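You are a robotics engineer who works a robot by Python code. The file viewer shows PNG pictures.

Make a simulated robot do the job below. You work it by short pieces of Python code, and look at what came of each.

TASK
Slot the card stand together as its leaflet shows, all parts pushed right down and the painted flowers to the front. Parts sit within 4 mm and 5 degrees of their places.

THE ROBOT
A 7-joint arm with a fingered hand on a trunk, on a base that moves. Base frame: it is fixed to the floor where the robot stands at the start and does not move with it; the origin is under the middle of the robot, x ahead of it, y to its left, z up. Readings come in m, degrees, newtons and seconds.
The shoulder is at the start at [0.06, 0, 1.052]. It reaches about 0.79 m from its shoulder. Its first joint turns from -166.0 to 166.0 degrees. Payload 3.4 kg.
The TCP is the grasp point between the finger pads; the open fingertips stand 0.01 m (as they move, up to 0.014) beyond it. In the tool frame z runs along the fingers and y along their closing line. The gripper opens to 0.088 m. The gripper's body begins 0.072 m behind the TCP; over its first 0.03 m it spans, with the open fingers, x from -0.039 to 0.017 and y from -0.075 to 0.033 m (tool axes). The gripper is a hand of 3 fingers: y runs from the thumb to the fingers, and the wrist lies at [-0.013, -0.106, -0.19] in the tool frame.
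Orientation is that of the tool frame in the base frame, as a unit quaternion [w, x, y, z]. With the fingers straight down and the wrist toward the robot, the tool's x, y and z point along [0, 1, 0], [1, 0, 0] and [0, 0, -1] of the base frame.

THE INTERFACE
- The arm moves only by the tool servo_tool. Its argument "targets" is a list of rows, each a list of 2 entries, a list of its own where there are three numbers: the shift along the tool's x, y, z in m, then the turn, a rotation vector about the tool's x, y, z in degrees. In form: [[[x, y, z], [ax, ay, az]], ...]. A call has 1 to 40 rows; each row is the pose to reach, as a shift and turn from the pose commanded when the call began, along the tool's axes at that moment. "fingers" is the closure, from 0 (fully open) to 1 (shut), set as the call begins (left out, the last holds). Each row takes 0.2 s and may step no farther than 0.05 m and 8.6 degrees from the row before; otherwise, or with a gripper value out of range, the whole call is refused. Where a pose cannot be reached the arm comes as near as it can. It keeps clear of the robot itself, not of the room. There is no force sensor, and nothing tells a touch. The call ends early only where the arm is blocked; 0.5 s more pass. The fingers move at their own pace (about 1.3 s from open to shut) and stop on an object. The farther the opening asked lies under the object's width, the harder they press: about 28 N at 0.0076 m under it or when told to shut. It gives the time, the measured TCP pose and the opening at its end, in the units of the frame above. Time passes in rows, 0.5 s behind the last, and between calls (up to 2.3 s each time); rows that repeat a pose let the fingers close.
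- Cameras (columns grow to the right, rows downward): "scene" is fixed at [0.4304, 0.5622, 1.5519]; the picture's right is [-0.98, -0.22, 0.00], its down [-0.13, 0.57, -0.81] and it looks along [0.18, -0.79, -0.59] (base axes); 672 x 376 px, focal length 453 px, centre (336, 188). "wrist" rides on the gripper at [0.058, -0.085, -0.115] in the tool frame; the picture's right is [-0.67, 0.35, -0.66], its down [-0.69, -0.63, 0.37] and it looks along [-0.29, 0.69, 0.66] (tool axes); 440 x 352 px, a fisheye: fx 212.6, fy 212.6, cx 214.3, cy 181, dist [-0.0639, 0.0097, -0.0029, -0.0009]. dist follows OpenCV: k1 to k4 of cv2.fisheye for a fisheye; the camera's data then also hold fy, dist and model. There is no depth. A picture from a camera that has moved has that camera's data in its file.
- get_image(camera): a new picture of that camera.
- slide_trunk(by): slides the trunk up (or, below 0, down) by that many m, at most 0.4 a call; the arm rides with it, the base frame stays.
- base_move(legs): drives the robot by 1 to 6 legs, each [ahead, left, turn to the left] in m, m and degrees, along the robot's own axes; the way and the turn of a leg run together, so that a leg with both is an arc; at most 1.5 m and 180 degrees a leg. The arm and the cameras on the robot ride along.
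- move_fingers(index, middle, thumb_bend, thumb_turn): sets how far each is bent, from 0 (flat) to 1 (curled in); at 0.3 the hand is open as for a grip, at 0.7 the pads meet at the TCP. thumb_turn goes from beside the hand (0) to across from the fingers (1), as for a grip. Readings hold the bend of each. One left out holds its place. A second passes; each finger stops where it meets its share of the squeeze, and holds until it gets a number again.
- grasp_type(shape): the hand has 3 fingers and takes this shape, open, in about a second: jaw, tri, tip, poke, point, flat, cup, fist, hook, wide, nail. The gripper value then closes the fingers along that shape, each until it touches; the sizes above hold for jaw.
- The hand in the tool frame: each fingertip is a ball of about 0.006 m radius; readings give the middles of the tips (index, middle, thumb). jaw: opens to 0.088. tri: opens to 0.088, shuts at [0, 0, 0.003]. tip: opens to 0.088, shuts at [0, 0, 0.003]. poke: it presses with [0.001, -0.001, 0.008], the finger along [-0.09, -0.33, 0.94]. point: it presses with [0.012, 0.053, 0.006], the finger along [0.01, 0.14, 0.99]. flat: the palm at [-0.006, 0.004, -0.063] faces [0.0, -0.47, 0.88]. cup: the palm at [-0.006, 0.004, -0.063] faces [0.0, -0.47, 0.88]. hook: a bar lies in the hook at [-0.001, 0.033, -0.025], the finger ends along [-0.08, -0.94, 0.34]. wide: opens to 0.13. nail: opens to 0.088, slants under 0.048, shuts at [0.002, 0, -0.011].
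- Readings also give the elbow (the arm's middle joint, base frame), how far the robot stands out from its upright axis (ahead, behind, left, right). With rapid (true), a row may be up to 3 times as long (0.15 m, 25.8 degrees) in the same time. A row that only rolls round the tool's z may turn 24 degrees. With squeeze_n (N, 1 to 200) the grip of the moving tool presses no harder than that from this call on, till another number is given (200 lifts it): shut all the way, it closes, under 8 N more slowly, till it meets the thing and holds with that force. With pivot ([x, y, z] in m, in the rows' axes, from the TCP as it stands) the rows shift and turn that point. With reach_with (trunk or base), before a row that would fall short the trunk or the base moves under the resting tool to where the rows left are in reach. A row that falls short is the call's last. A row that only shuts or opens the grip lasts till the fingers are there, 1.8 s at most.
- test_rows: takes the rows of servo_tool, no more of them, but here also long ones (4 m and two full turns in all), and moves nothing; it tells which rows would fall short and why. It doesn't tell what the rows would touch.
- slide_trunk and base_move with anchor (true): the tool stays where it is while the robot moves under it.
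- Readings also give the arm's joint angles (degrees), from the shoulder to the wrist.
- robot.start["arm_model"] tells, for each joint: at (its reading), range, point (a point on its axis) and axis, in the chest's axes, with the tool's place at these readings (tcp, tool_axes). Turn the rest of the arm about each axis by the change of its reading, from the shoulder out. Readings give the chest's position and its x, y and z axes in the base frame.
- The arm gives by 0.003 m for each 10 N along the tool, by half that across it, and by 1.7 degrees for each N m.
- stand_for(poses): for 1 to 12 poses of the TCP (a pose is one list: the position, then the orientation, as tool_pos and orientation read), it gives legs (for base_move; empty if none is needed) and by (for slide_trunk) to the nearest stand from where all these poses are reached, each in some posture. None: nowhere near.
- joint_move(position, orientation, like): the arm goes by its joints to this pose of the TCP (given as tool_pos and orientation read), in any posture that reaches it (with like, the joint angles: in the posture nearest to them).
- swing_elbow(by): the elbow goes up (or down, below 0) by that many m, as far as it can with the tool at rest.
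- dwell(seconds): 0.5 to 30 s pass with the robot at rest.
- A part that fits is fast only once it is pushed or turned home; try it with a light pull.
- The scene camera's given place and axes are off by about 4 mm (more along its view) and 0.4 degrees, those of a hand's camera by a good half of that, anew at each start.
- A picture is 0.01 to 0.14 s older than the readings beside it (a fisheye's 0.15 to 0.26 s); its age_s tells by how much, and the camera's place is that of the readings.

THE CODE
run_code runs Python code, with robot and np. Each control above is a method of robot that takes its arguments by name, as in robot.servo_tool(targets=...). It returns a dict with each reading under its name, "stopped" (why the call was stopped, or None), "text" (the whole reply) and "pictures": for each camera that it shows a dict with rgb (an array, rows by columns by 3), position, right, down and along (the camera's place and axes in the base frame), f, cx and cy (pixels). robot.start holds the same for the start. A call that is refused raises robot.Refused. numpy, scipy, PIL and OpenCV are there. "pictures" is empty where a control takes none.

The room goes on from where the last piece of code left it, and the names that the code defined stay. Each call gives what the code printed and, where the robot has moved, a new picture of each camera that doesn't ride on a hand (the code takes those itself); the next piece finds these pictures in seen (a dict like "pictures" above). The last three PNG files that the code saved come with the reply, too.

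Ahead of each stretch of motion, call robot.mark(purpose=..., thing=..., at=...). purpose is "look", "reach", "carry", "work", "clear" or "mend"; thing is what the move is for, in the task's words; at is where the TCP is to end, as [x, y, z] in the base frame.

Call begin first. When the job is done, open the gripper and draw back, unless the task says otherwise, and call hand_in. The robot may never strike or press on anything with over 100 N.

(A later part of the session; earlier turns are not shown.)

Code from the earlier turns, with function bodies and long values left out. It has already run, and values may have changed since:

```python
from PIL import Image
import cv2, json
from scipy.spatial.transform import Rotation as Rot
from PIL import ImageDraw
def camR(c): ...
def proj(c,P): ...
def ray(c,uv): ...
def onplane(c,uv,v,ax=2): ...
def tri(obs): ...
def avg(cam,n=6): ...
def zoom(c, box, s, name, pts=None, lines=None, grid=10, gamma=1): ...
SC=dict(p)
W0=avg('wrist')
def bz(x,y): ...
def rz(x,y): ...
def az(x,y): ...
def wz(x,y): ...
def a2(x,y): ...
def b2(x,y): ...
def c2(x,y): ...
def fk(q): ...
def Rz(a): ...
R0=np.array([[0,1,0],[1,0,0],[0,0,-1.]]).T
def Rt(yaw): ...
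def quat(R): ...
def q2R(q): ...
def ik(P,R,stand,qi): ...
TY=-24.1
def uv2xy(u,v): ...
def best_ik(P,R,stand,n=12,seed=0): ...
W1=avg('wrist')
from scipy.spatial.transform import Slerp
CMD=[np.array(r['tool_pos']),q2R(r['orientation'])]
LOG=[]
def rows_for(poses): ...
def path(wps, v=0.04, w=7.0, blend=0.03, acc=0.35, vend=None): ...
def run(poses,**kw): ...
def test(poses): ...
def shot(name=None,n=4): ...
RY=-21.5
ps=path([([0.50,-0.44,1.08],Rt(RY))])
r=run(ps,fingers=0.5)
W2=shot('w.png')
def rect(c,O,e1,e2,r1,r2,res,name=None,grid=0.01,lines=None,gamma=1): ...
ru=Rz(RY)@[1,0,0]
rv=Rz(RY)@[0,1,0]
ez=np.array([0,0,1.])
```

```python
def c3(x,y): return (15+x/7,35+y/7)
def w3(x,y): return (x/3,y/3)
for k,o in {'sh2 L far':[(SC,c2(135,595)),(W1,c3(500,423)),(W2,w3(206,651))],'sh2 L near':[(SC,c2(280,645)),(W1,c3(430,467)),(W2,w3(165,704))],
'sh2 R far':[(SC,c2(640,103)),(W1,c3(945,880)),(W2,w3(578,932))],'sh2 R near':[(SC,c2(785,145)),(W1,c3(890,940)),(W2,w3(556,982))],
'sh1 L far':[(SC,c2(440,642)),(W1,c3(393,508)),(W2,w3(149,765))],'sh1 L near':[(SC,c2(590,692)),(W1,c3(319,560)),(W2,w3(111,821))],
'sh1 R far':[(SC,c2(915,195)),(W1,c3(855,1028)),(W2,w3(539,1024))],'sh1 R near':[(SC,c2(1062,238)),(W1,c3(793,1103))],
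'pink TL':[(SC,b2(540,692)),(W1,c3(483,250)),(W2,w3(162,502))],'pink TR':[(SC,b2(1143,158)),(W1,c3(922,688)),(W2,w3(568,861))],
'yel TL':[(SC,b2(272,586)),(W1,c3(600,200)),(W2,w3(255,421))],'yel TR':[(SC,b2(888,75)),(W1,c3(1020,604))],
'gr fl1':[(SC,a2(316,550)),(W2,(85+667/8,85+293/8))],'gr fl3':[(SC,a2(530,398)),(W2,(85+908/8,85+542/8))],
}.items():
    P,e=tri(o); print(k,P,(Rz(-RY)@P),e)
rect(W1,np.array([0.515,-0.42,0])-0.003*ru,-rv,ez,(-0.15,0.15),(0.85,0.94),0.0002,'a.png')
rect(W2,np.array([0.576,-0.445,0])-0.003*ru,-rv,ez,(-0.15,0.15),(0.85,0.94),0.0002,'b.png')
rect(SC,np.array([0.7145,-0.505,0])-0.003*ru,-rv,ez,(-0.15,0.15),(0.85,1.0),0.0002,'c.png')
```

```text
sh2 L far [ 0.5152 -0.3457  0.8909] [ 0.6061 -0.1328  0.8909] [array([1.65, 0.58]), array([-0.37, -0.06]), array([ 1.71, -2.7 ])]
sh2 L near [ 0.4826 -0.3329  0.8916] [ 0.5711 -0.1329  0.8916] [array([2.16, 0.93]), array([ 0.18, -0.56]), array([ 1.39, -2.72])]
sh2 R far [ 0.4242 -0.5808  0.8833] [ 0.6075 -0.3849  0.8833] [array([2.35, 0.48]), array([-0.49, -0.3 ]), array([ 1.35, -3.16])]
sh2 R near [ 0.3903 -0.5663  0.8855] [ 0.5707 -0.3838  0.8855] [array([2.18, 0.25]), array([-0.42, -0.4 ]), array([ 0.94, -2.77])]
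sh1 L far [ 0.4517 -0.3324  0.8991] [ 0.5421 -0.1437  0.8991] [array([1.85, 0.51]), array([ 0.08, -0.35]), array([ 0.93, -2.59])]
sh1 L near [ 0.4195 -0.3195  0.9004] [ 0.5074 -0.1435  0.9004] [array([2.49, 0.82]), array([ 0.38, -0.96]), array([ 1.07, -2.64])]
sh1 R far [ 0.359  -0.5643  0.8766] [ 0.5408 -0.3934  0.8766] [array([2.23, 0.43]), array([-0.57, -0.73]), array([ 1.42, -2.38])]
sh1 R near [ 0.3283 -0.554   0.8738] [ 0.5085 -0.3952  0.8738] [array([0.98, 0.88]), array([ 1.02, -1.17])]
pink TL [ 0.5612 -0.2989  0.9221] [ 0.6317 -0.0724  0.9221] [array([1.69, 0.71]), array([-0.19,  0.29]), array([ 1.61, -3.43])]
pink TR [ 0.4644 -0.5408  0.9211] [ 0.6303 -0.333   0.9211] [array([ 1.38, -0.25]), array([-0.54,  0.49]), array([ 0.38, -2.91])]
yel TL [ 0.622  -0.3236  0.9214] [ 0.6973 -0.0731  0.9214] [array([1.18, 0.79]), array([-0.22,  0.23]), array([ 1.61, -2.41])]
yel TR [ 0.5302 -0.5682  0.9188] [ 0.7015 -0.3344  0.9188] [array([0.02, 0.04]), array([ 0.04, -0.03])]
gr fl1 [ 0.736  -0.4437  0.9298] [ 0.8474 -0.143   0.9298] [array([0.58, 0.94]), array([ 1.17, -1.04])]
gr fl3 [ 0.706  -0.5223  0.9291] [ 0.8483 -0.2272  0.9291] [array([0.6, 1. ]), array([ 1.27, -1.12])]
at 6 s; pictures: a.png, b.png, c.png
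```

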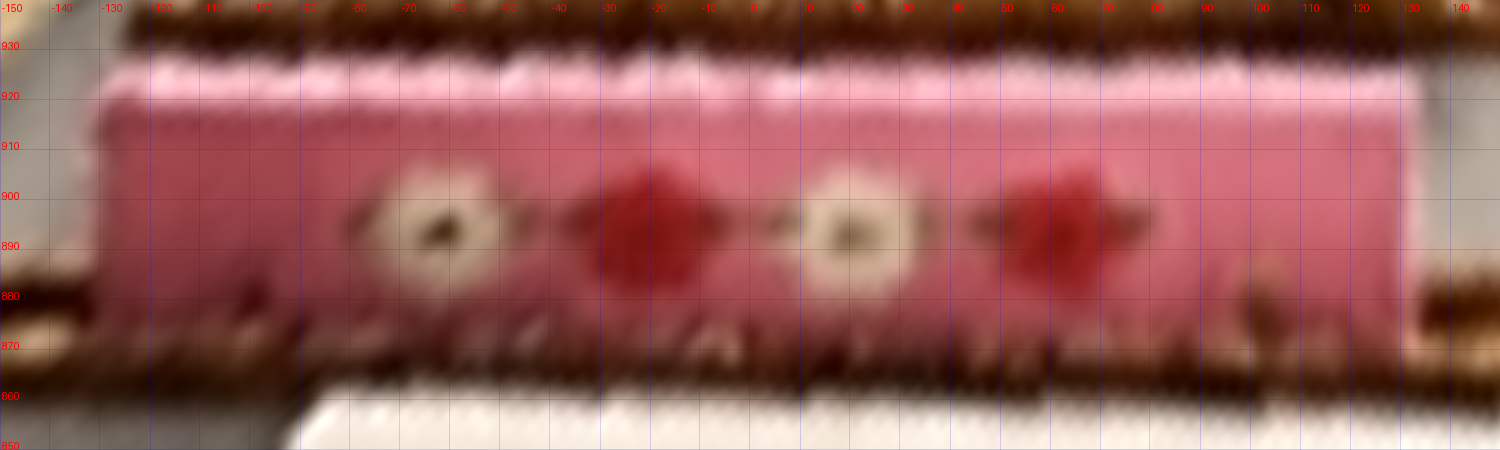

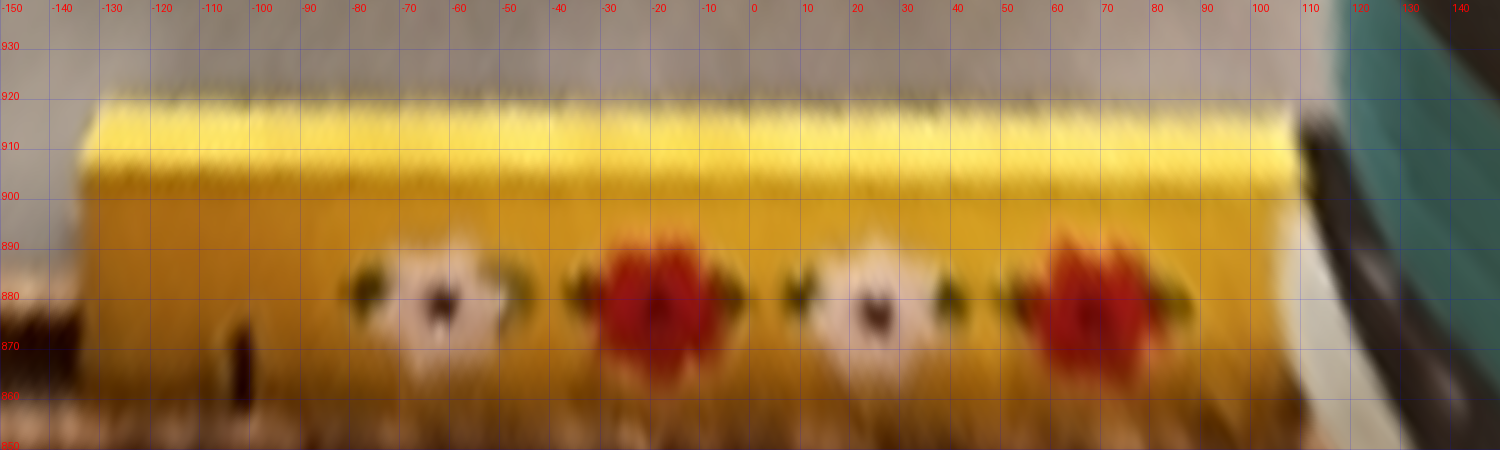

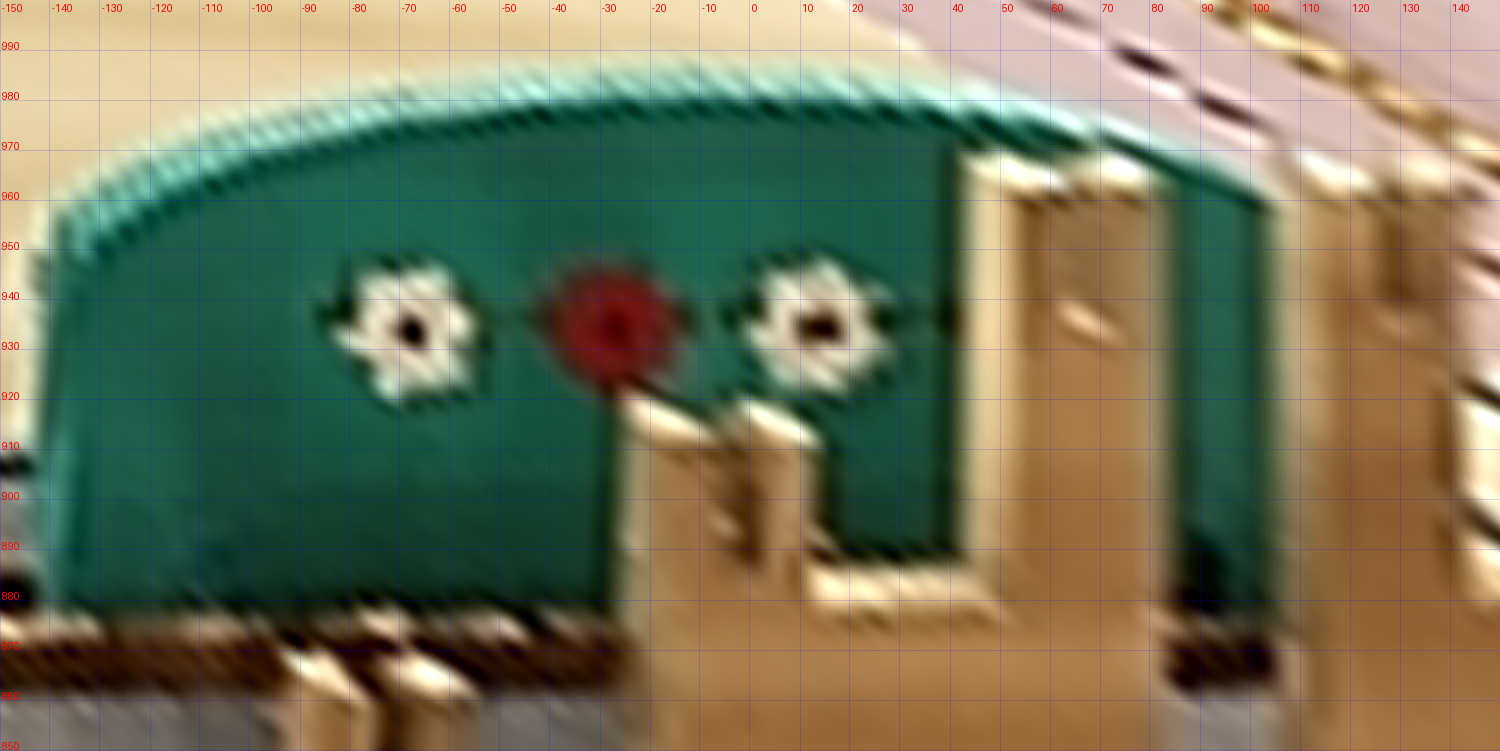

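```python
import time
PAR={}; PRI={}
def setp(n,v,s):
    PAR[n]=np.array(v,float).ravel(); PRI[n]=(PAR[n].copy(),np.broadcast_to(np.array(s,float),PAR[n].shape).copy())
# all lengths in mm, angles in degrees
def T6(p): return Rot.from_euler('ZYX',p[3:6],degrees=True).as_matrix(), p[:3]/1000
def toT6(R,t): return np.r_[np.array(t)*1000,Rot.from_matrix(R).as_euler('ZYX',degrees=True)]
def dT(p): return Rot.from_rotvec(np.radians(p[3:6])).as_matrix(), p[:3]/1000
def shape(kind,P):
    if kind=='side':
        pitch,pw,sw,h1,step,nd,sd,t,ch=P['side']
        pts=[(-pitch-pw/2,0)]
        for i in range(3):
            x=(i-1)*pitch; h=h1+i*step
            if i>0: pts.append((x-pw/2,h-step-nd))
            pts+=[(x-pw/2,h),(x-sw/2-ch,h),(x-sw/2,h-1.5*ch),(x-sw/2,h-sd),(x+sw/2,h-sd),(x+sw/2,h-1.5*ch),(x+sw/2+ch,h),(x+pw/2,h)]
            if i<2: pts.append((x+pw/2,h-nd))
        pts.append((pitch+pw/2,0)); return np.array(pts)/1000,t/1000
    if kind in('board','green'):
        L,H,sp,sw,sd,t=P['board']
        if kind=='green':
            Hs,Ht,e=P['green']; a=np.linspace(np.pi,0,25)
            top=[(L/2*np.cos(x),Hs+(Ht-Hs)*abs(np.sin(x))**e) for x in a]
        else: top=[(-L/2,H),(L/2,H)]
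        pts=[(-L/2,0)]+top+[(L/2,0)]
        for x in(sp,-sp): pts+=[(x+sw/2,0),(x+sw/2,sd),(x-sw/2,sd),(x-sw/2,0)]
        return np.array(pts)/1000,t/1000
    if kind=='shelf':
        L,Wd,t=P['shelf']; return np.array([(-L/2,-t),(-L/2,0),(L/2,0),(L/2,-t)])/1000,Wd/1000
    if kind=='base':
        L,Wd,t=P['base']; return np.array([(-L/2,-t),(-L/2,0),(L/2,0),(L/2,-t)])/1000,Wd/1000
    if kind=='rails': return np.array([(-.18,0),(-.18,.011),(.18,.011),(.18,0)]),0.019
def verts(kind,P):
    poly,t=shape(kind,P); n=len(poly)
    V=np.r_[np.c_[poly[:,0],np.full(n,-t/2),poly[:,1]],np.c_[poly[:,0],np.full(n,t/2),poly[:,1]]]
    if kind=='base':
        sp,sw,sl,off=P['bslot']/1000
        for x in(-sp,sp): V=np.r_[V,[(x-sw/2,off-sl/2,0),(x-sw/2,off+sl/2,0),(x+sw/2,off+sl/2,0),(x+sw/2,off-sl/2,0)]]
    return V,n
def edges(kind,n):
    E=[(i,(i+1)%n) for i in range(n)]+[(n+i,n+(i+1)%n) for i in range(n)]
    if kind=='green': E+=[(i,n+i) for i in [0]+list(range(26,n))]
    else: E+=[(i,n+i) for i in range(n)]
    if kind=='base':
        for b in(8,12): E+=[(b+i,b+(i+1)%4) for i in range(4)]
    return E
def inpoly(poly,Q):
    x,y=Q[:,0][:,None],Q[:,1][:,None]; a=poly; b=np.roll(poly,-1,0)
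    with np.errstate(all='ignore'):
        c=((a[:,1]>y)!=(b[:,1]>y))&(x<(b[:,0]-a[:,0])*(y-a[:,1])/(b[:,1]-a[:,1])+a[:,0])
    return c.sum(1)%2==1
def blocked(kind,P,R,t,C,Q):
    poly,th=shape(kind,P); c=R.T@(C-t); q=(Q-t)@R; d=c-q; Ln=np.linalg.norm(d,axis=1); d=d/Ln[:,None]; q=q+d*2e-4
    hit=np.zeros(len(q),bool)
    with np.errstate(all='ignore'):
        for y in(-th/2,th/2):
            s=(y-q[:,1])/d[:,1]; X=q+d*s[:,None]; hit|=(s>0)&(s<Ln)&inpoly(poly,X[:,[0,2]])
        a=poly; e=np.roll(poly,-1,0)-poly
        den=d[:,0,None]*e[:,1]-d[:,2,None]*e[:,0]; wx=a[:,0]-q[:,0,None]; wz_=a[:,1]-q[:,2,None]
        s=(wx*e[:,1]-wz_*e[:,0])/den; k=(wx*d[:,2,None]-wz_*d[:,0,None])/den
        hit|=((s>0)&(s<Ln[:,None])&(k>=0)&(k<=1)&(np.abs(q[:,1,None]+s*d[:,1,None])<th/2)).any(1)
    return hit
# nominal mount from the start readings
MR=np.mean([q2R(o).T@camR(c) for c,o in((W0,robot.start['orientation']),(W2,W2['r']['orientation']))],0); U_,_,V_=np.linalg.svd(MR); MR=U_@V_
MT=np.mean([q2R(o).T@(c['position']-np.array(p_)) for c,o,p_ in((W0,robot.start['orientation'],robot.start['tool_pos']),(W2,W2['r']['orientation'],W2['r']['tool_pos']))],0)
print(MT,MR)
VIEWS={}
def addview(n,c,objs,mask=None,tool=None,w=1.0):
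    VIEWS[n]=dict(c=c,objs=objs,mask=mask,tool=tool,w=w,obs=[],pts=[])
    if c.get('model')=='fisheye':
        VIEWS[n]['tool']=n; setp('n_'+n,np.zeros(6),[.4,.4,.4,.1,.1,.1])
        Rt_=camR(c)@MR.T; VIEWS[n]['T']=(Rt_,c['position']-Rt_@MT)
    else: VIEWS[n]['R']=camR(c)
def toolT(n,P):
    R,t=VIEWS[n]['T']; dR,dt=dT(P['n_'+n]); return dR@R,t+dt
def camT(n,P):
    v=VIEWS[n]
    if 'T' in v:
        R,t=toolT(n,P); dR,dt=dT(P['mount']); return R@dR@MR,t+R@(MT+dt)
    dR,dt=dT(P['scene']); return dR@v['R'],v['c']['position']+dt
def camof(n,P=None):
    P=P or PAR; R,t=camT(n,P); c=dict(VIEWS[n]['c']); c.update(position=t,right=R[:,0],down=R[:,1],along=R[:,2]); return c
def fproj(c,R,t,X):
    q=(X-t)@R
    if c.get('model')=='fisheye':
        r=np.hypot(q[:,0],q[:,1]); th=np.arctan2(r,q[:,2]); k=c['dist']; t2=th*th
        s=th*(1+t2*(k[0]+t2*(k[1]+t2*(k[2]+t2*k[3]))))/np.maximum(r,1e-12)
    else: s=1/q[:,2]
    return np.c_[c['cx']+c['f']*q[:,0]*s,c['cy']+c['f']*q[:,1]*s]
def objT(n,pn,P):
    if pn.startswith('h'):   # held: pose is given in the frame of a downward tool with yaw 0
        R,t=T6(P[pn]); Rt_,tt=toolT(VIEWS[n]['tool'],P); G=Rt_@R0.T; return G@R,tt+G@t
    return T6(P[pn])
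def samples(n,step=2.0):
    v=VIEWS[n]; Rc,C=camT(n,PAR); out=[]
    for kind,pn,use in v['objs']:
        if kind=='rails': continue
        R,t=objT(n,pn,PAR); V,m=verts(kind,PAR); Vw=V@R.T+t; uv=fproj(v['c'],Rc,C,Vw); I=[];J=[];S=[]
        for i,j in edges(kind,m):
            L=np.linalg.norm(uv[i]-uv[j]); k=int(min(L/step,80))
            if L<2.5: continue
            for s in (np.arange(k)+.5)/k:
                if min(s,1-s)*L>1.2: I.append(i);J.append(j);S.append(s)
        if not I: continue
        I,J,S=np.array(I),np.array(J),np.array(S); X=Vw[I]*(1-S[:,None])+Vw[J]*S[:,None]
        ok=np.ones(len(X),bool)
        for k2,p2,_ in v['objs']: ok&=~blocked(k2,PAR,*objT(n,p2,PAR),C,X)
        q=fproj(v['c'],Rc,C,X); d=fproj(v['c'],Rc,C,X+1e-3*(Vw[J]-Vw[I]))-q; d/=np.linalg.norm(d,axis=1)[:,None]
        H_,W_=v['c']['rgb'].shape[:2]; ok&=(q[:,0]>4)&(q[:,0]<W_-4)&(q[:,1]>4)&(q[:,1]<H_-4)
        if 'T' in v: ok&=np.hypot(q[:,0]-214.3,q[:,1]-181)<215
        if v['mask'] is not None:
            qi=np.clip(q.astype(int),0,[W_-1,H_-1]); ok&=~v['mask'][qi[:,1],qi[:,0]]
        out.append(dict(kind=kind,pn=pn,use=use,I=I[ok],J=J[ok],S=S[ok],q=q[ok],nrm=np.c_[-d[ok,1],d[ok,0]]))
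    return out
from scipy.ndimage import map_coordinates
def detect(n,rad=2.0,thr=6):
    v=VIEWS[n]; ss=samples(n); img=v['c']['rgb'].astype(np.float32); offs=np.arange(-rad-1,rad+1.01,.125); v['obs']=[]
    allq=np.concatenate([s['q'] for s in ss]); alln=np.concatenate([s['nrm'] for s in ss])
    for s in ss:
        if not s['use'] or len(s['q'])==0: continue
        q,nr=s['q'],s['nrm']; tg=np.c_[nr[:,1],-nr[:,0]]; prof=0
        for a in(-.7,0,.7):
            G=(q[:,None]+nr[:,None]*offs[None,:,None]+tg[:,None]*a-.5).astype(np.float32)
            prof=prof+cv2.remap(img,G[...,0],G[...,1],cv2.INTER_CUBIC)/3
        g=np.linalg.norm(prof[:,8:]-prof[:,:-8],axis=2); o=offs[4:-4]
        pk=np.zeros_like(g,bool); pk[:,1:-1]=(g[:,1:-1]>=g[:,:-2])&(g[:,1:-1]>g[:,2:])
        sc=np.where(pk&(np.abs(o)<=rad),g*np.exp(-.5*(o/(rad*.7))**2),0); k=sc.argmax(1); ii=np.arange(len(k)); k=np.clip(k,1,len(o)-2)
        a,b,c_=g[ii,k-1],g[ii,k],g[ii,k+1]; off=o[k]+.125*.5*(a-c_)/np.minimum(a-2*b+c_,-1e-6)
        ok=(sc.max(1)>0)&(b>thr)
        D=allq[None]-q[:,None]; dn=np.abs((D*nr[:,None]).sum(2)); dt_=np.abs((D*tg[:,None]).sum(2))
        close=((dt_<1.3)&(dn>.25)&(dn<1.7)&(np.abs(nr@alln.T)>.8)).any(1)
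        wt=np.minimum(b/30,1)*np.where(close,.25,1)
        if s['use']!=1: ok&=s['use'](s['I'],s['J'],s['S'])
        v['obs'].append(dict(kind=s['kind'],pn=s['pn'],I=s['I'][ok],J=s['J'][ok],S=s['S'][ok,None],q=(q+nr*off[:,None])[ok],nrm=nr[ok],w=wt[ok]))
def vres(n,P,cache):
    v=VIEWS[n]; Rc,C=camT(n,P); out=[np.zeros(0)]
    for o in v['obs']:
        if o['kind'] not in cache: cache[o['kind']]=verts(o['kind'],P)[0]
        V=cache[o['kind']]; R,t=objT(n,o['pn'],P); X=(V[o['I']]*(1-o['S'])+V[o['J']]*o['S'])@R.T+t
        out.append(((fproj(v['c'],Rc,C,X)-o['q'])*o['nrm']).sum(1))
    for pn,loc,uv in v['pts']:
        R,t=objT(n,pn,P) if loc is not None else (np.eye(3),P[pn]/1000)
        out.append(fproj(v['c'],Rc,C,(R@(np.array(loc)/1000 if loc is not None else np.zeros(3))+t)[None])[0]-uv)
    return np.concatenate(out)
def vw(n): 
    v=VIEWS[n]; return np.concatenate([np.zeros(0)]+[o['w']*v['w']/.6 for o in v['obs']]+[np.full(2,1/.4) for _ in v['pts']])
DEP={'side':['side'],'board':['board'],'green':['board','green'],'shelf':['shelf'],'base':['base','bslot']}
def deps(n):
    v=VIEWS[n]; d={'mount' if 'T' in v else 'scene'}
    if v['tool']: d.add('n_'+v['tool'])
    for o in v['obs']: d|={o['pn'],*DEP[o['kind']]}
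    for pn,_,_ in v['pts']: d.add(pn)
    return d
EXTRA=[]
SIG={}
def solve(views=None,free=None,it=4,cs=.5):
    views=views or list(VIEWS); D={n:deps(n) for n in views}
    names=[k for k in PAR if any(k in d for d in D.values()) and (free is None or k in free)]
    ix=np.r_[0,np.cumsum([len(PAR[k]) for k in names])]; N=ix[-1]
    for _ in range(it):
        H=np.zeros((N,N)); g=np.zeros(N); rms={}
        for a,k in zip(ix,names):
            m,s=PRI[k]; i=np.arange(a,a+len(m)); H[i,i]+=1/s**2; g[i]+=(PAR[k]-m)/s**2
        blocks=[(n,(lambda P,n=n:vres(n,P,{})),D[n]) for n in views]+[(None,f,d) for f,d in EXTRA]
        for n,f,d in blocks:
            r0=f(PAR)
            if len(r0)==0: continue
            w=vw(n)/np.sqrt(1+(r0/cs)**2) if n else np.ones(len(r0)); cols=[];Jc=[]
            for a,k in zip(ix,names):
                if k in d:
                    for i in range(len(PAR[k])):
                        P=dict(PAR); P[k]=PAR[k].copy(); P[k][i]+=1e-3; Jc.append((f(P)-r0)/1e-3); cols.append(a+i)
            if not cols: continue
            Jm=np.array(Jc).T*w[:,None]; H[np.ix_(cols,cols)]+=Jm.T@Jm; g[cols]+=Jm.T@(r0*w)
            if n: rms[n]=(len(r0),round(float(np.median(np.abs(r0))),2))
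        dx=-np.linalg.solve(H,g)
        for a,k in zip(ix,names): PAR[k]=PAR[k]+dx[a:a+len(PAR[k])]
    sd=np.sqrt(np.diag(np.linalg.inv(H)))
    for a,k in zip(ix,names): SIG[k]=sd[a:a+len(PAR[k])]
    return rms
def show(*ks):
    for k in ks: print(k,PAR[k].round(2),'+-',SIG.get(k,np.zeros(1)).round(2))
def overlay(n,box,s,name,gamma=1,det=True):
    im=zoom(VIEWS[n]['c'],box,s,None,gamma=gamma); d=ImageDraw.Draw(im)
    for o in samples(n,1.0):
        for q,nr in zip(o['q'],o['nrm']):
            x,y=(q-box[:2])*s; tx,ty=nr[1]*s*.3,-nr[0]*s*.3; d.line([(x-tx,y-ty),(x+tx,y+ty)],fill=(0,255,255))
    if det:
        for o in VIEWS[n]['obs']:
            for q in o['q']:
                x,y=(q-box[:2])*s; d.ellipse([x-1,y-1,x+1,y+1],fill=(255,0,0))
    im.save(name)
def pmask(polys,shape=(352,440),k=3):
    m=np.zeros(shape,np.uint8)
    for p_ in polys: cv2.fillPoly(m,[np.round(np.array(p_)/k).astype(np.int32)],1)
    return cv2.dilate(m,np.ones((5,5),np.uint8))>0
MOPEN=pmask([[(640,525),(680,485),(730,463),(810,440),(840,422),(960,465),(1100,595),(1240,490),(1320,490),(1320,1056),(1010,1056),(985,870),(890,715),(720,805),(610,860),(520,882),(485,865),(490,825),(555,770),(635,735),(665,690),(745,590),(700,585),(672,572),(650,545)]])
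MHALF=pmask([[(610,575),(640,545),(675,500),(725,465),(810,440),(840,422),(960,465),(1100,595),(1240,490),(1320,490),(1320,1056),(1010,1056),(985,870),(890,715),(730,810),(690,822),(610,822),(530,780),(527,745),(560,730),(645,725),(675,690),(705,630),(660,637),(645,605),(615,595)]])
setp('mount',np.zeros(6),[2.5]*3+[.3]*3); setp('scene',np.zeros(6),[5]*3+[.45]*3)
setp('side',[63.5,27,7,62,46,32,24,6,1.5],[3,3,2,.3,3,3,3,1.5,.5]); setp('board',[260,55,100,7,24,6],[5,.3,3,1,3,1.5]); setp('green',[80,113,.8],[10,10,.5])
setp('shelf',[252,35,6],[5,3,1.5]); setp('base',[250,170,15],[5,5,3]); setp('bslot',[101,7,156,0],[3,3,5,2])
def rk(u,v,z): return list((Rz(RY)@[u,v,z]))
FZ=[20,20,20,5,3,3]
setp('A',rk(780,-112,865)+[RY-90,0,0],FZ); setp('B',rk(780,-296,865)+[RY+90,0,0],FZ)
setp('G',rk(851,-206,865)+[RY+90,0,0],FZ); setp('Y',rk(699,-204,865)+[RY+90,0,0],FZ); setp('P',rk(632,-203,865)+[RY+90,0,0],FZ)
setp('S1',rk(524,-269,887)+[RY+90,-5.5,0],FZ); setp('S2',rk(589,-258,888)+[RY+90,-1.5,0],FZ); setp('BASE',[642,-45.4,875,TY+90,0,0],[20,20,20,5,.05,.05])
for k,u in(('r1',851),('r2',780),('r3',699),('r4',632)): setp(k,rk(u,-204,864)+[RY+90,0,0],FZ)
RAILS=[('rails',k,0) for k in('r1','r2','r3','r4')]
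RACK=dict(A='side',B='side',G='green',Y='board',P='board',S1='shelf',S2='shelf',BASE='base')
def objs(*names,extra=()): return [(RACK[k],k,1) for k in names]+list(extra)+RAILS
addview('S0',SC,objs(*RACK)); addview('W0',W0,objs(*RACK),MOPEN); addview('W1',W1,objs(*RACK),MOPEN); addview('W2',W2,objs(*RACK),MHALF)
# start from hand-picked points
def addpt(pn,loc,**o):
    for n,uv in o.items(): VIEWS[n]['pts'].append((pn,loc,np.array(uv,float)))
addpt('S2',(126,-17.5,0),S0=c2(135,595),W1=c3(500,423),W2=w3(206,651)); addpt('S2',(126,17.5,0),S0=c2(280,645),W1=c3(430,467),W2=w3(165,704))
addpt('S2',(-126,-17.5,0),S0=c2(640,103),W1=c3(945,880),W2=w3(578,932)); addpt('S2',(-126,17.5,0),S0=c2(785,145),W1=c3(890,940),W2=w3(556,982))
addpt('S1',(126,-17.5,0),S0=c2(440,642),W1=c3(393,508),W2=w3(149,765)); addpt('S1',(126,17.5,0),S0=c2(590,692),W1=c3(319,560),W2=w3(111,821))
addpt('S1',(-126,-17.5,0),S0=c2(915,195),W1=c3(855,1028),W2=w3(539,1024)); addpt('S1',(-126,17.5,0),S0=c2(1062,238),W1=c3(793,1103))
addpt('P',(130,0,55),S0=b2(540,692),W1=c3(483,250),W2=w3(162,502),W0=wz(603,210)); addpt('P',(-130,0,55),S0=b2(1143,158),W1=c3(922,688),W2=w3(568,861))
addpt('Y',(130,0,55),S0=b2(272,586),W1=c3(600,200),W2=w3(255,421),W0=wz(710,186)); addpt('Y',(-130,0,55),S0=b2(888,75),W1=c3(1020,604))
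a8=lambda x,y:(85+x/8,85+y/8)
addpt('G',(62,3,65),S0=a2(316,550),W2=a8(667,293),W0=wz(990,258)); addpt('G',(-20.7,3,65),S0=a2(530,398),W2=a8(908,542))
addpt('A',(-72,0,62),S0=a2(285,845),W2=a8(197,115)); addpt('A',(-8.5,0,108),S0=a2(455,522),W2=a8(478,168)); addpt('A',(72,0,154),S0=a2(678,178),W2=a8(917,337))
addpt('B',(72,0,154),S0=a2(770,118),W2=a8(1068,497)); addpt('B',(-72,0,62),S0=a2(1087,245),W1=c3(1195,570))
addpt('BASE',(125,85,0),S0=bz(597,922),W0=az(190,190)); addpt('BASE',(125,-85,0),S0=bz(131,612),W0=az(690,218)); addpt('BASE',(-125,-85,0),S0=bz(706,137),W0=az(1005,812),W1=c3(401,127),W2=w3(117,318)); addpt('BASE',(-125,85,0),S0=bz(1140,355),W0=az(432,848))
t0=time.time(); print(solve(it=8,cs=1.5),time.time()-t0); show('mount','scene',*RACK)
overlay('S0',(215,95,480,350),5,'a.png'); overlay('W2',(20,80,250,352),5,'b.png')
```

```text
[ 0.0585 -0.0859 -0.1151] [[-0.6701 -0.6851 -0.2856]
 [ 0.3482 -0.63    0.6942]
 [-0.6555  0.3658  0.6607]]
{'S0': (46, 0.17), 'W0': (14, 0.17), 'W1': (28, 0.26), 'W2': (34, 0.13)} 1.5892531871795654
mount [-1.66  2.18  0.03  0.33 -0.07 -0.3 ] +- [1.99 1.83 2.22 0.14 0.15 0.13]
scene [-1.7   7.78 -0.49 -0.16  0.34 -0.21] +- [3.42 2.73 3.5  0.17 0.2  0.15]
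A [ 675.57 -390.98  870.59 -112.99   -1.04   -0.56] +- [5.05 2.99 2.46 1.77 0.46 2.59]
B [ 610.92 -561.3   869.18   67.44    0.71   -0.  ] +- [5.16 3.11 2.67 1.81 0.41 2.72]
G [ 709.23 -501.    866.72   68.22    0.56   -0.19] +- [3.87 2.72 2.72 1.16 1.02 2.96]
Y [ 569.76 -445.17  864.93   68.33    0.18   -0.12] +- [3.33 2.33 2.47 0.35 0.36 2.97]
P [ 508.64 -421.13  865.8    68.2     0.44   -0.09] +- [3.26 2.28 2.36 0.24 0.33 2.97]
S1 [ 384.82 -443.29  886.25   68.16   -5.03    1.03] +- [1.95 1.97 2.34 0.19 0.26 1.38]
S2 [ 448.93 -457.17  886.61   68.62   -1.23    0.86] +- [1.95 2.   2.35 0.19 0.27 1.24]
BASE [636.67 -44.17 872.67  66.16   0.01   0.  ] +- [2.12 2.22 2.45 0.21 0.05 0.05]
at 6 s; pictures: a.png, b.png
```

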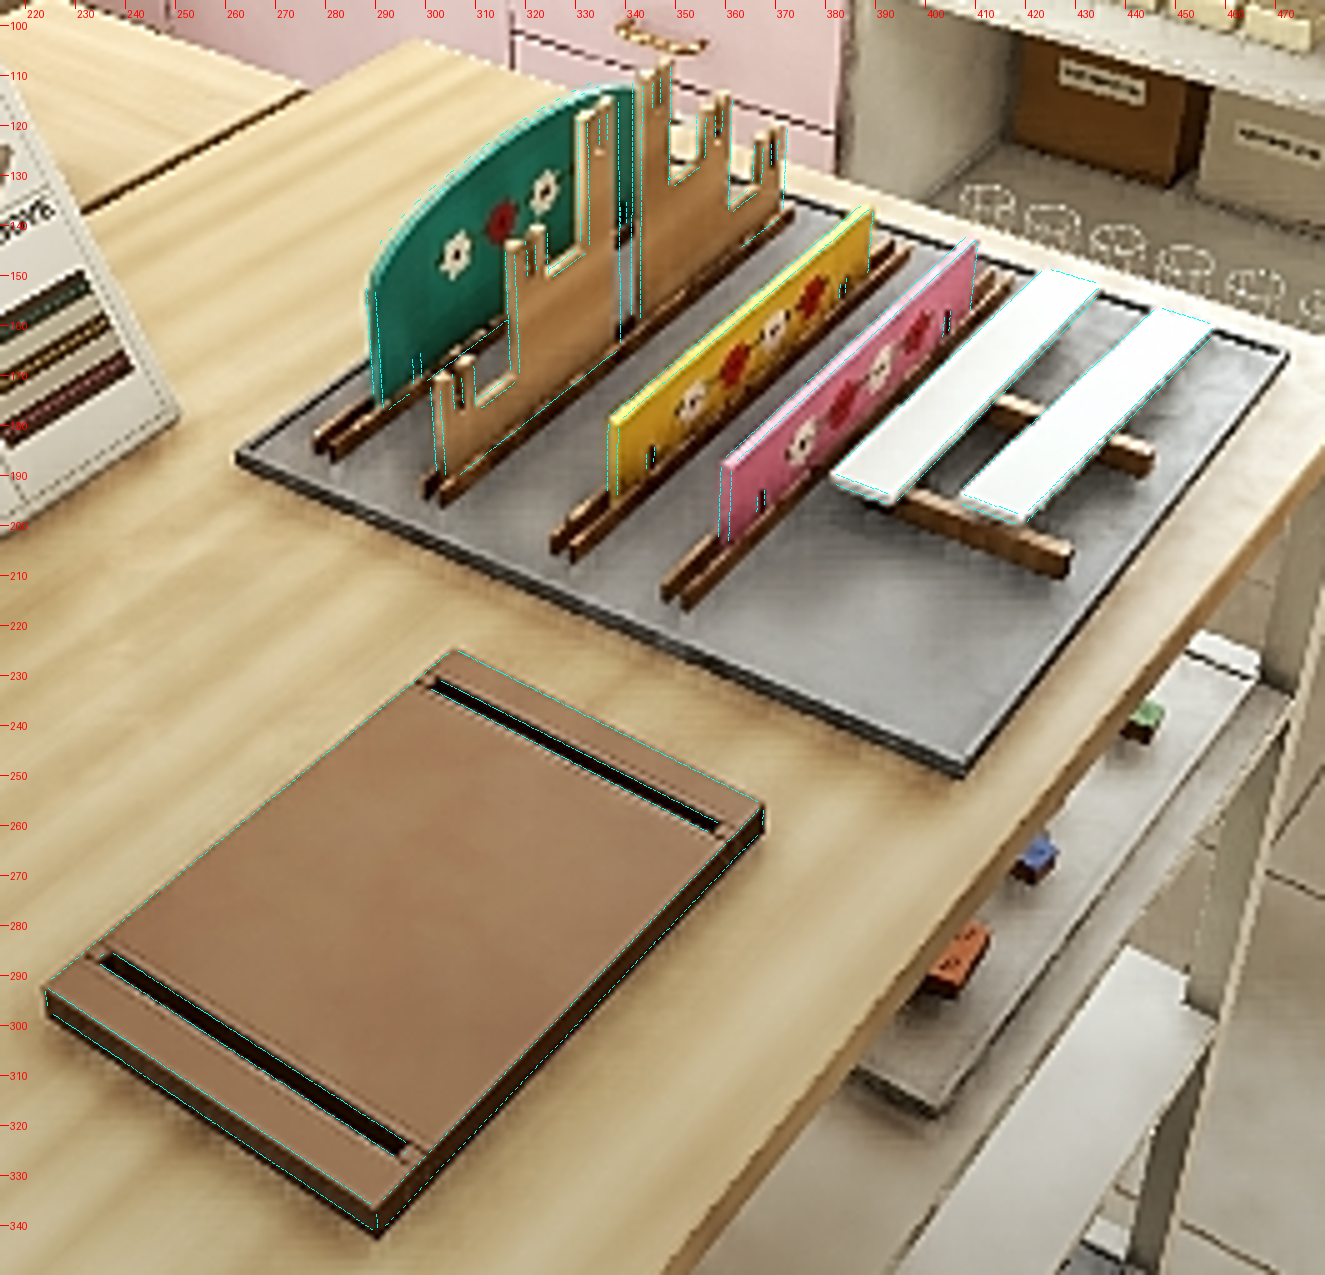

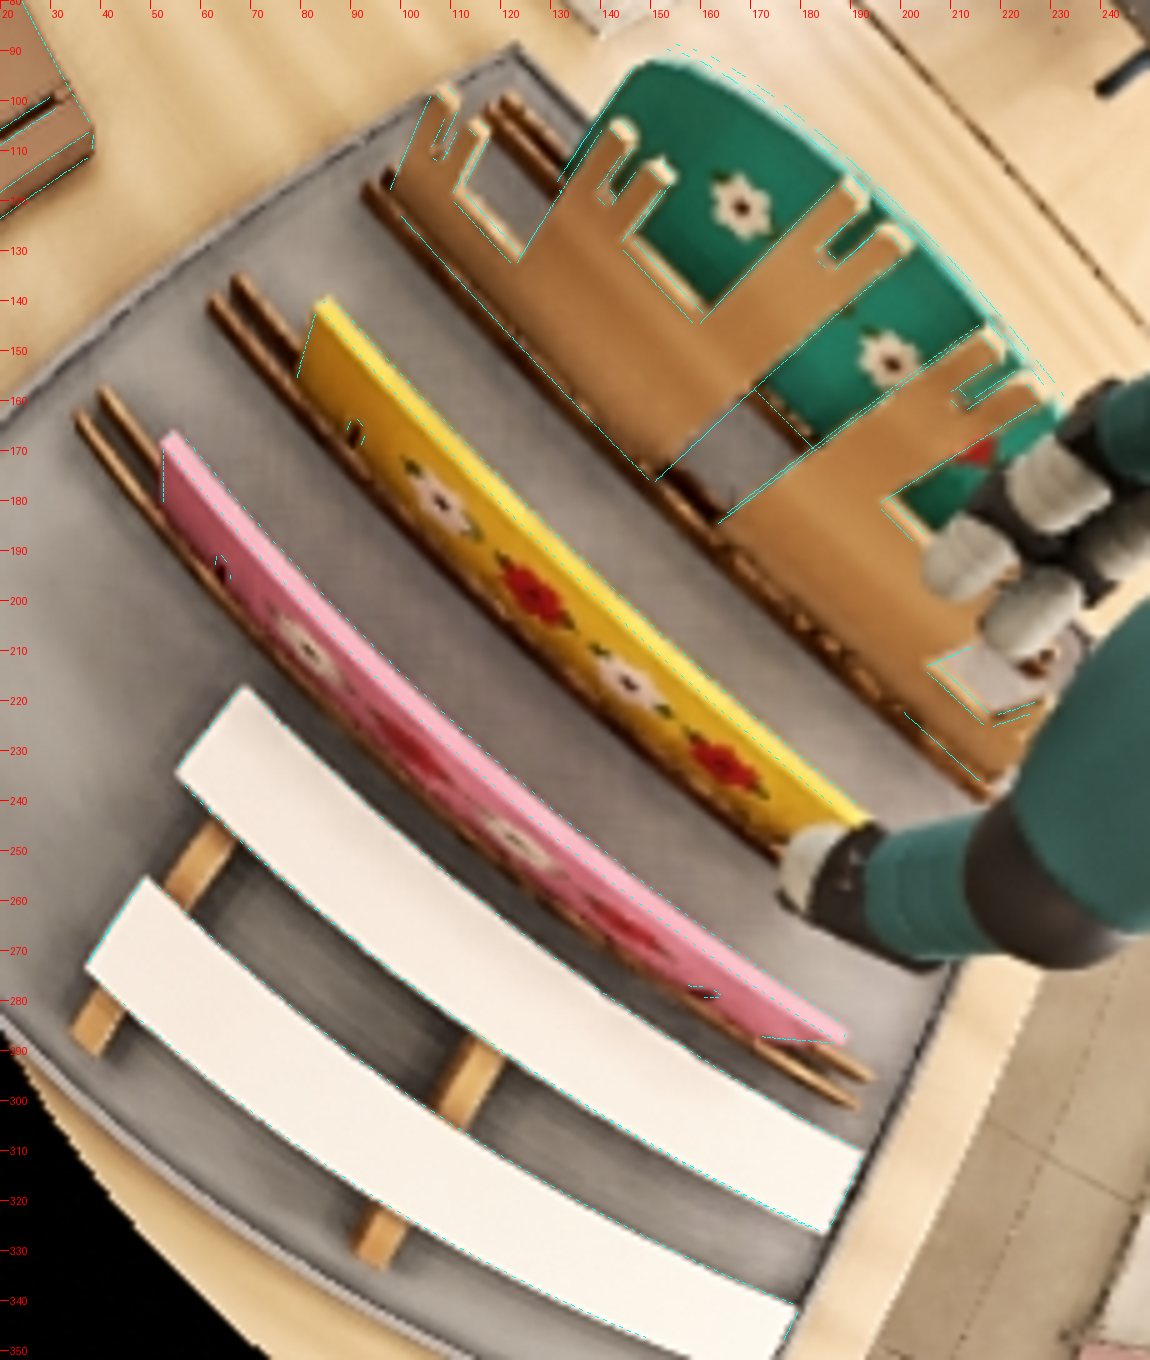

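```python
def above(kind,zmin):
    def f(I,J,S):
        V=verts(kind,PAR)[0]; return (V[I,2]*(1-S)+V[J,2]*S)>zmin
    return f
def objs(*names,extra=()): return [(RACK[k],k,above(RACK[k],.016) if RACK[k] in('side','board','green') else 1) for k in names]+list(extra)+RAILS
for k,o in(('r1','G'),('r2','A'),('r3','Y'),('r4','P')):
    q=Rz(-RY)@PAR[o][:3]; setp(k,rk(q[0],-206,864)+[68.2,0,0],FZ)
PAR['green']=np.array([78,110,.8])
for n in VIEWS: VIEWS[n]['objs']=objs(*RACK); VIEWS[n]['pts']=[]
for k in 'ABGYP':
    PRI[k][1][4]=.1
def refine(views=None,rads=(2.5,2,1.5,1.2),free=None,dviews=None):
    for rad in rads:
        for n in (dviews or views or VIEWS): detect(n,rad)
        rms=solve(views,free,it=3,cs=rad*.25)
    print(rms)
refine()
show('mount','scene',*RACK,'side','board','green','shelf','base','bslot')
overlay('S0',(280,100,480,220),7,'a.png'); overlay('W2',(70,85,240,245),8,'b.png')
```

```text
{'S0': (981, 0.08), 'W0': (626, 0.18), 'W1': (795, 0.19), 'W2': (1216, 0.07)}
mount [-2.04  1.14  0.16  0.17 -0.07 -0.39] +- [1.68 1.66 2.19 0.12 0.1  0.12]
scene [-2.39  1.1  -1.04 -0.1   0.33 -0.21] +- [3.3  3.01 3.01 0.12 0.16 0.14]
A [ 674.56 -389.44  872.5  -111.96   -0.03   -0.68] +- [2.07 1.87 2.46 0.34 0.09 0.45]
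B [ 608.79 -556.69  872.8    68.32    0.      0.38] +- [2.01 1.87 2.51 0.36 0.09 0.44]
G [ 707.5  -498.9   865.05   68.51   -0.     -0.73] +- [2.72 2.03 7.55 0.71 0.1  1.24]
Y [ 568.02 -443.83  867.97   68.57   -0.     -0.94] +- [2.07 1.84 2.52 0.16 0.1  1.27]
P [ 507.29 -420.66  868.19   68.51    0.02   -0.86] +- [1.99 1.79 2.37 0.14 0.09 0.95]
S1 [ 384.12 -442.82  888.4    68.19   -4.79   -0.51] +- [1.76 1.65 2.34 0.14 0.24 1.39]
S2 [ 448.19 -456.49  888.78   68.5    -0.85   -3.15] +- [1.79 1.68 2.35 0.15 0.25 1.28]
BASE [634.4  -45.83 876.95  66.17   0.01   0.  ] +- [2.11 2.01 2.36 0.15 0.05 0.05]
side [61.99 26.57  5.96 62.   45.37 28.96 24.35  6.09  1.49] +- [0.19 0.22 0.39 0.3  0.42 0.54 0.89 0.27 0.4 ]
board [258.57  55.    99.57   6.88  24.14   6.34] +- [0.73 0.3  1.1  0.91 1.45 0.11]
green [ 76.96 116.25   1.01] +- [7.32 7.06 0.22]
shelf [250.53  35.07   4.45] +- [0.68 0.14 0.9 ]
base [250.41 169.36  18.24] +- [0.68 0.52 0.28]
bslot [100.24   8.39 153.75   0.11] +- [0.29 0.24 1.7  0.82]
at 6 s; pictures: a.png, b.png
```

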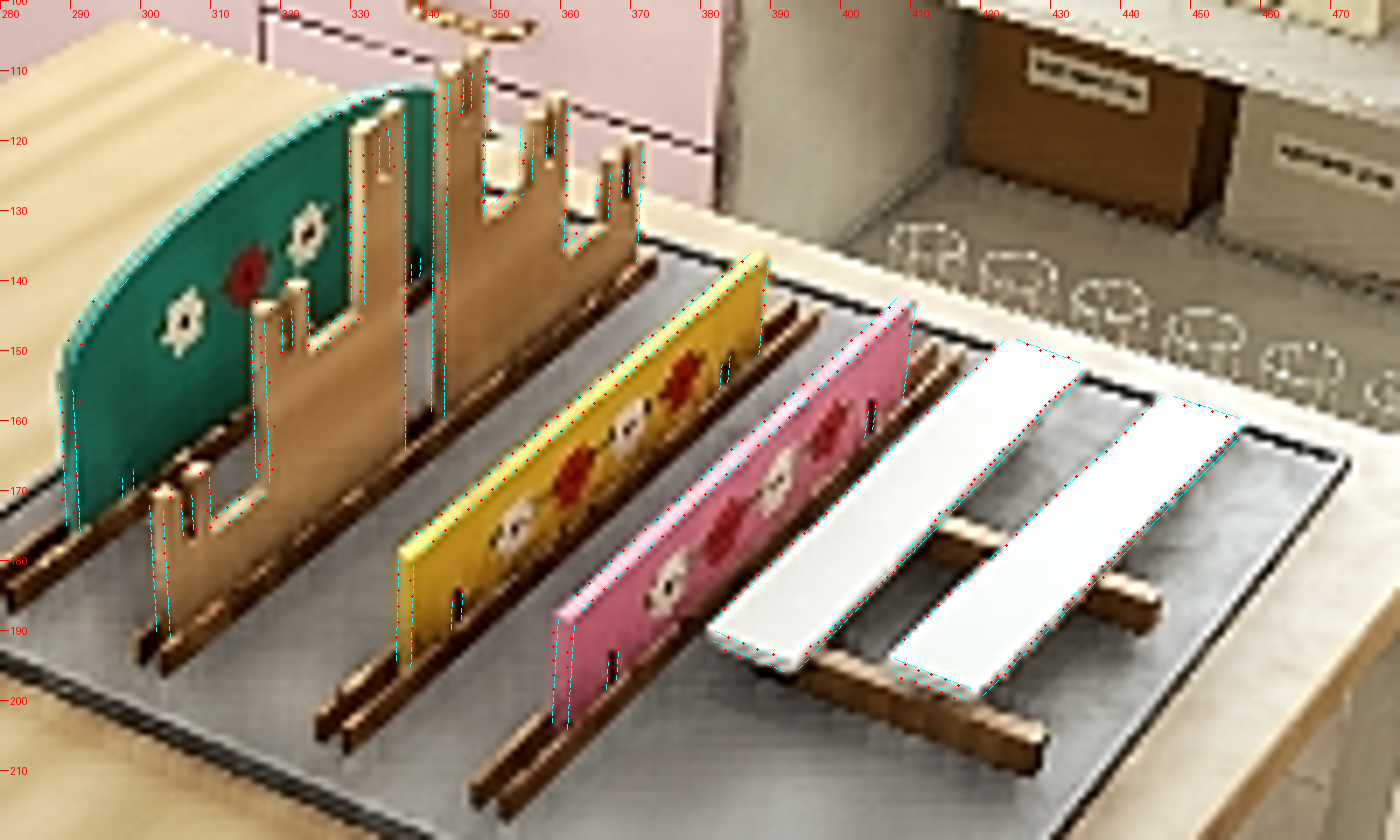

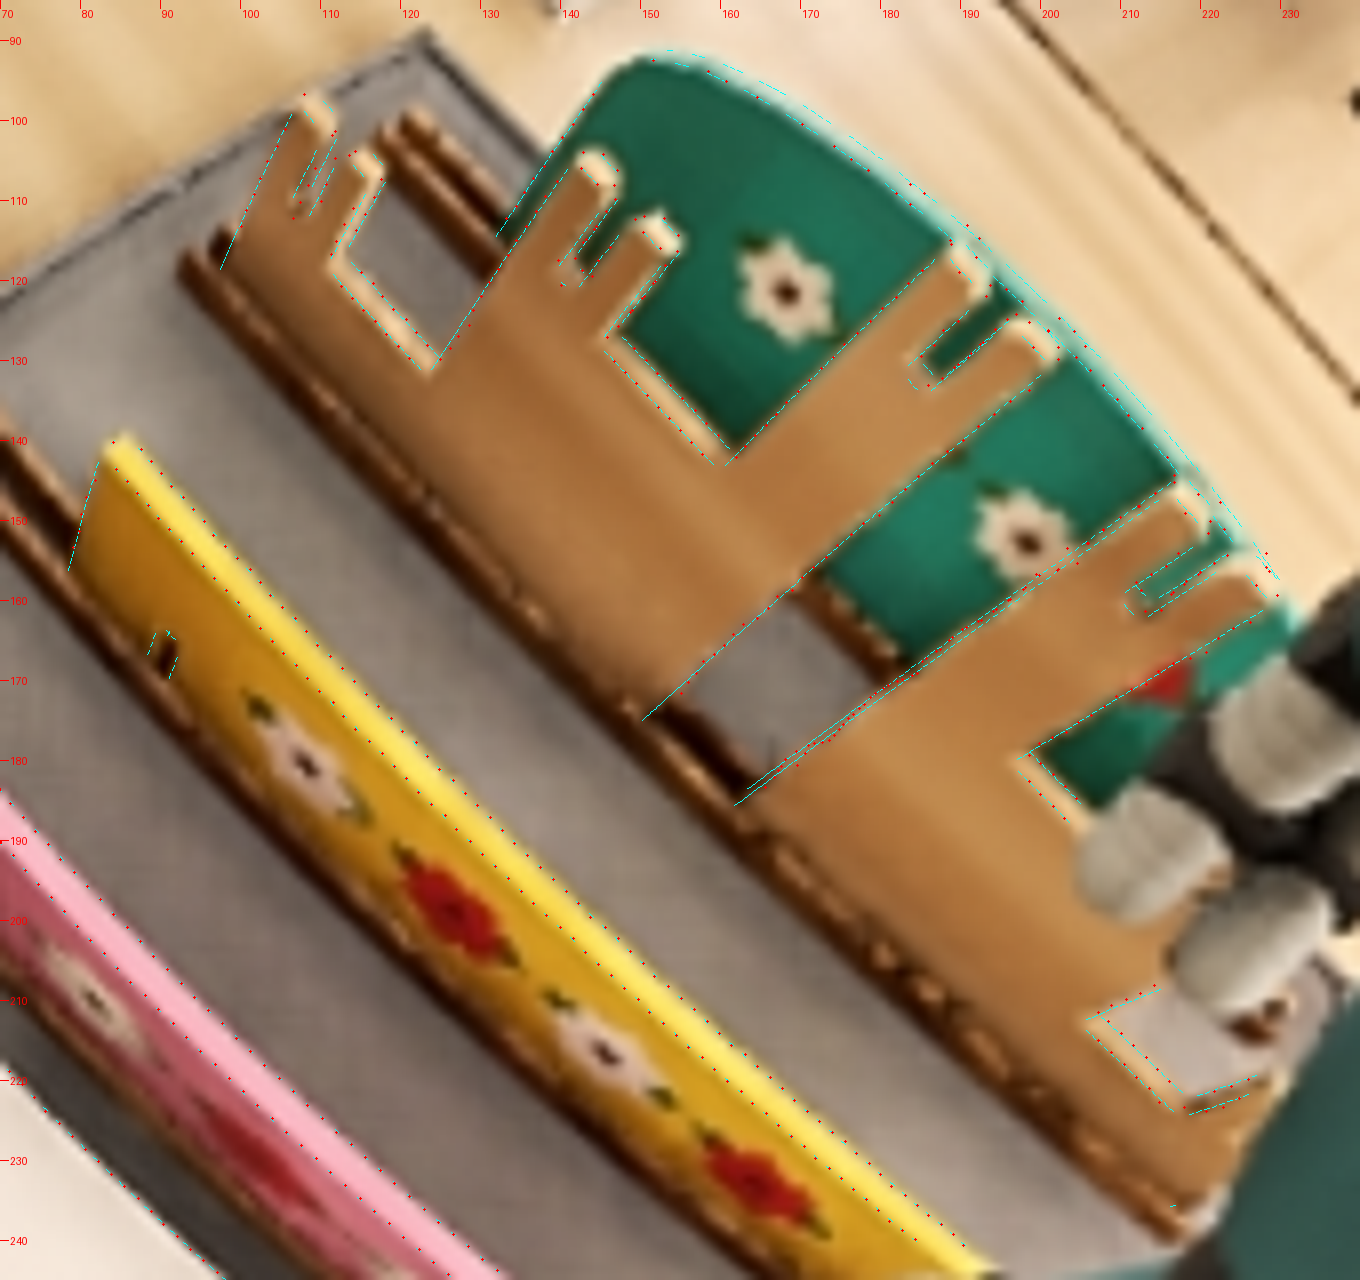

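```python
RY=-21.6
A=PAR['A'][:3]/1000; ru=Rz(RY)@[1,0,0]; rv=Rz(RY)@[0,1,0]
gA=np.array([A[0],A[1],0.943])
ps=path([(gA-0.02*ru+[0,0,0.11],Rt(RY)),(gA+[0,0,0.06],Rt(RY))])
test(ps)
robot.mark(purpose='reach',thing='first side panel',at=[float(x) for x in gA])
r=run(ps)
W3=shot('w.png')
addview('W3',W3,objs(*RACK),MHALF)
refine(rads=(2.5,1.5,1.2))
show('mount','scene',*RACK,'side','board','green','shelf','base','bslot')
overlay('W3',(60,120,280,320),6,'b.png')
```

```text
every row is in reach
fingertips at the last pose, as now bent (base frame): [[0.703, -0.397, 1.0], [0.697, -0.41, 1.0], [0.648, -0.38, 1.001]]
t 8.5 n 8 pos [0.6742, -0.3922, 1.0021] err mm [-0.4 -2.8 -0.9] deg [-0.16  0.03 -0.26] open 0.0436 stopped None q [14.6, 31.6, 15.4, 86.8, -10.5, 25.9, 1.9] chest z 1.1002
{'S0': (978, 0.08), 'W0': (626, 0.19), 'W1': (792, 0.19), 'W2': (1216, 0.07), 'W3': (628, 0.14)}
mount [-2.11  1.75  0.12  0.24 -0.03 -0.31] +- [1.65 1.64 2.18 0.09 0.09 0.09]
scene [-2.08  1.78 -1.06 -0.07  0.22 -0.26] +- [3.03 2.65 2.92 0.11 0.14 0.11]
A [ 676.   -390.07  872.26 -111.63   -0.04   -0.3 ] +- [1.74 1.66 2.31 0.18 0.09 0.2 ]
B [ 609.74 -557.66  872.58   68.58    0.01    0.25] +- [1.71 1.67 2.33 0.15 0.09 0.17]
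G [ 708.58 -499.55  865.3    68.62   -0.      0.02] +- [2.02 1.74 2.99 0.26 0.1  0.93]
Y [ 568.66 -444.07  866.28   68.45    0.02   -0.18] +- [1.83 1.68 2.27 0.12 0.09 0.79]
P [ 507.87 -420.8   866.79   68.43    0.03   -0.42] +- [1.81 1.68 2.26 0.11 0.09 0.75]
S1 [ 384.51 -443.07  887.4    68.1    -4.81   -0.46] +- [1.67 1.59 2.28 0.11 0.24 1.4 ]
S2 [ 448.75 -456.9   887.73   68.42   -0.82   -2.85] +- [1.68 1.6  2.28 0.12 0.25 1.26]
BASE [635.78 -45.78 876.11  66.08   0.01   0.  ] +- [1.87 1.81 2.24 0.12 0.05 0.05]
side [62.2  26.38  6.1  62.   45.4  29.67 24.86  5.99  1.81] +- [0.15 0.16 0.26 0.3  0.27 0.36 0.6  0.11 0.23]
board [258.98  55.   100.36   6.91  24.48   6.29] +- [0.61 0.3  0.75 0.84 1.29 0.08]
green [ 73.91 114.26   0.98] +- [3.48 2.2  0.11]
shelf [251.11  35.17   4.37] +- [0.58 0.13 0.88]
base [250.56 169.71  18.29] +- [0.56 0.43 0.27]
bslot [100.29   8.38 154.03   0.1 ] +- [0.24 0.24 1.68 0.81]
at 8 s; pictures: scene, w.png, b.png
```

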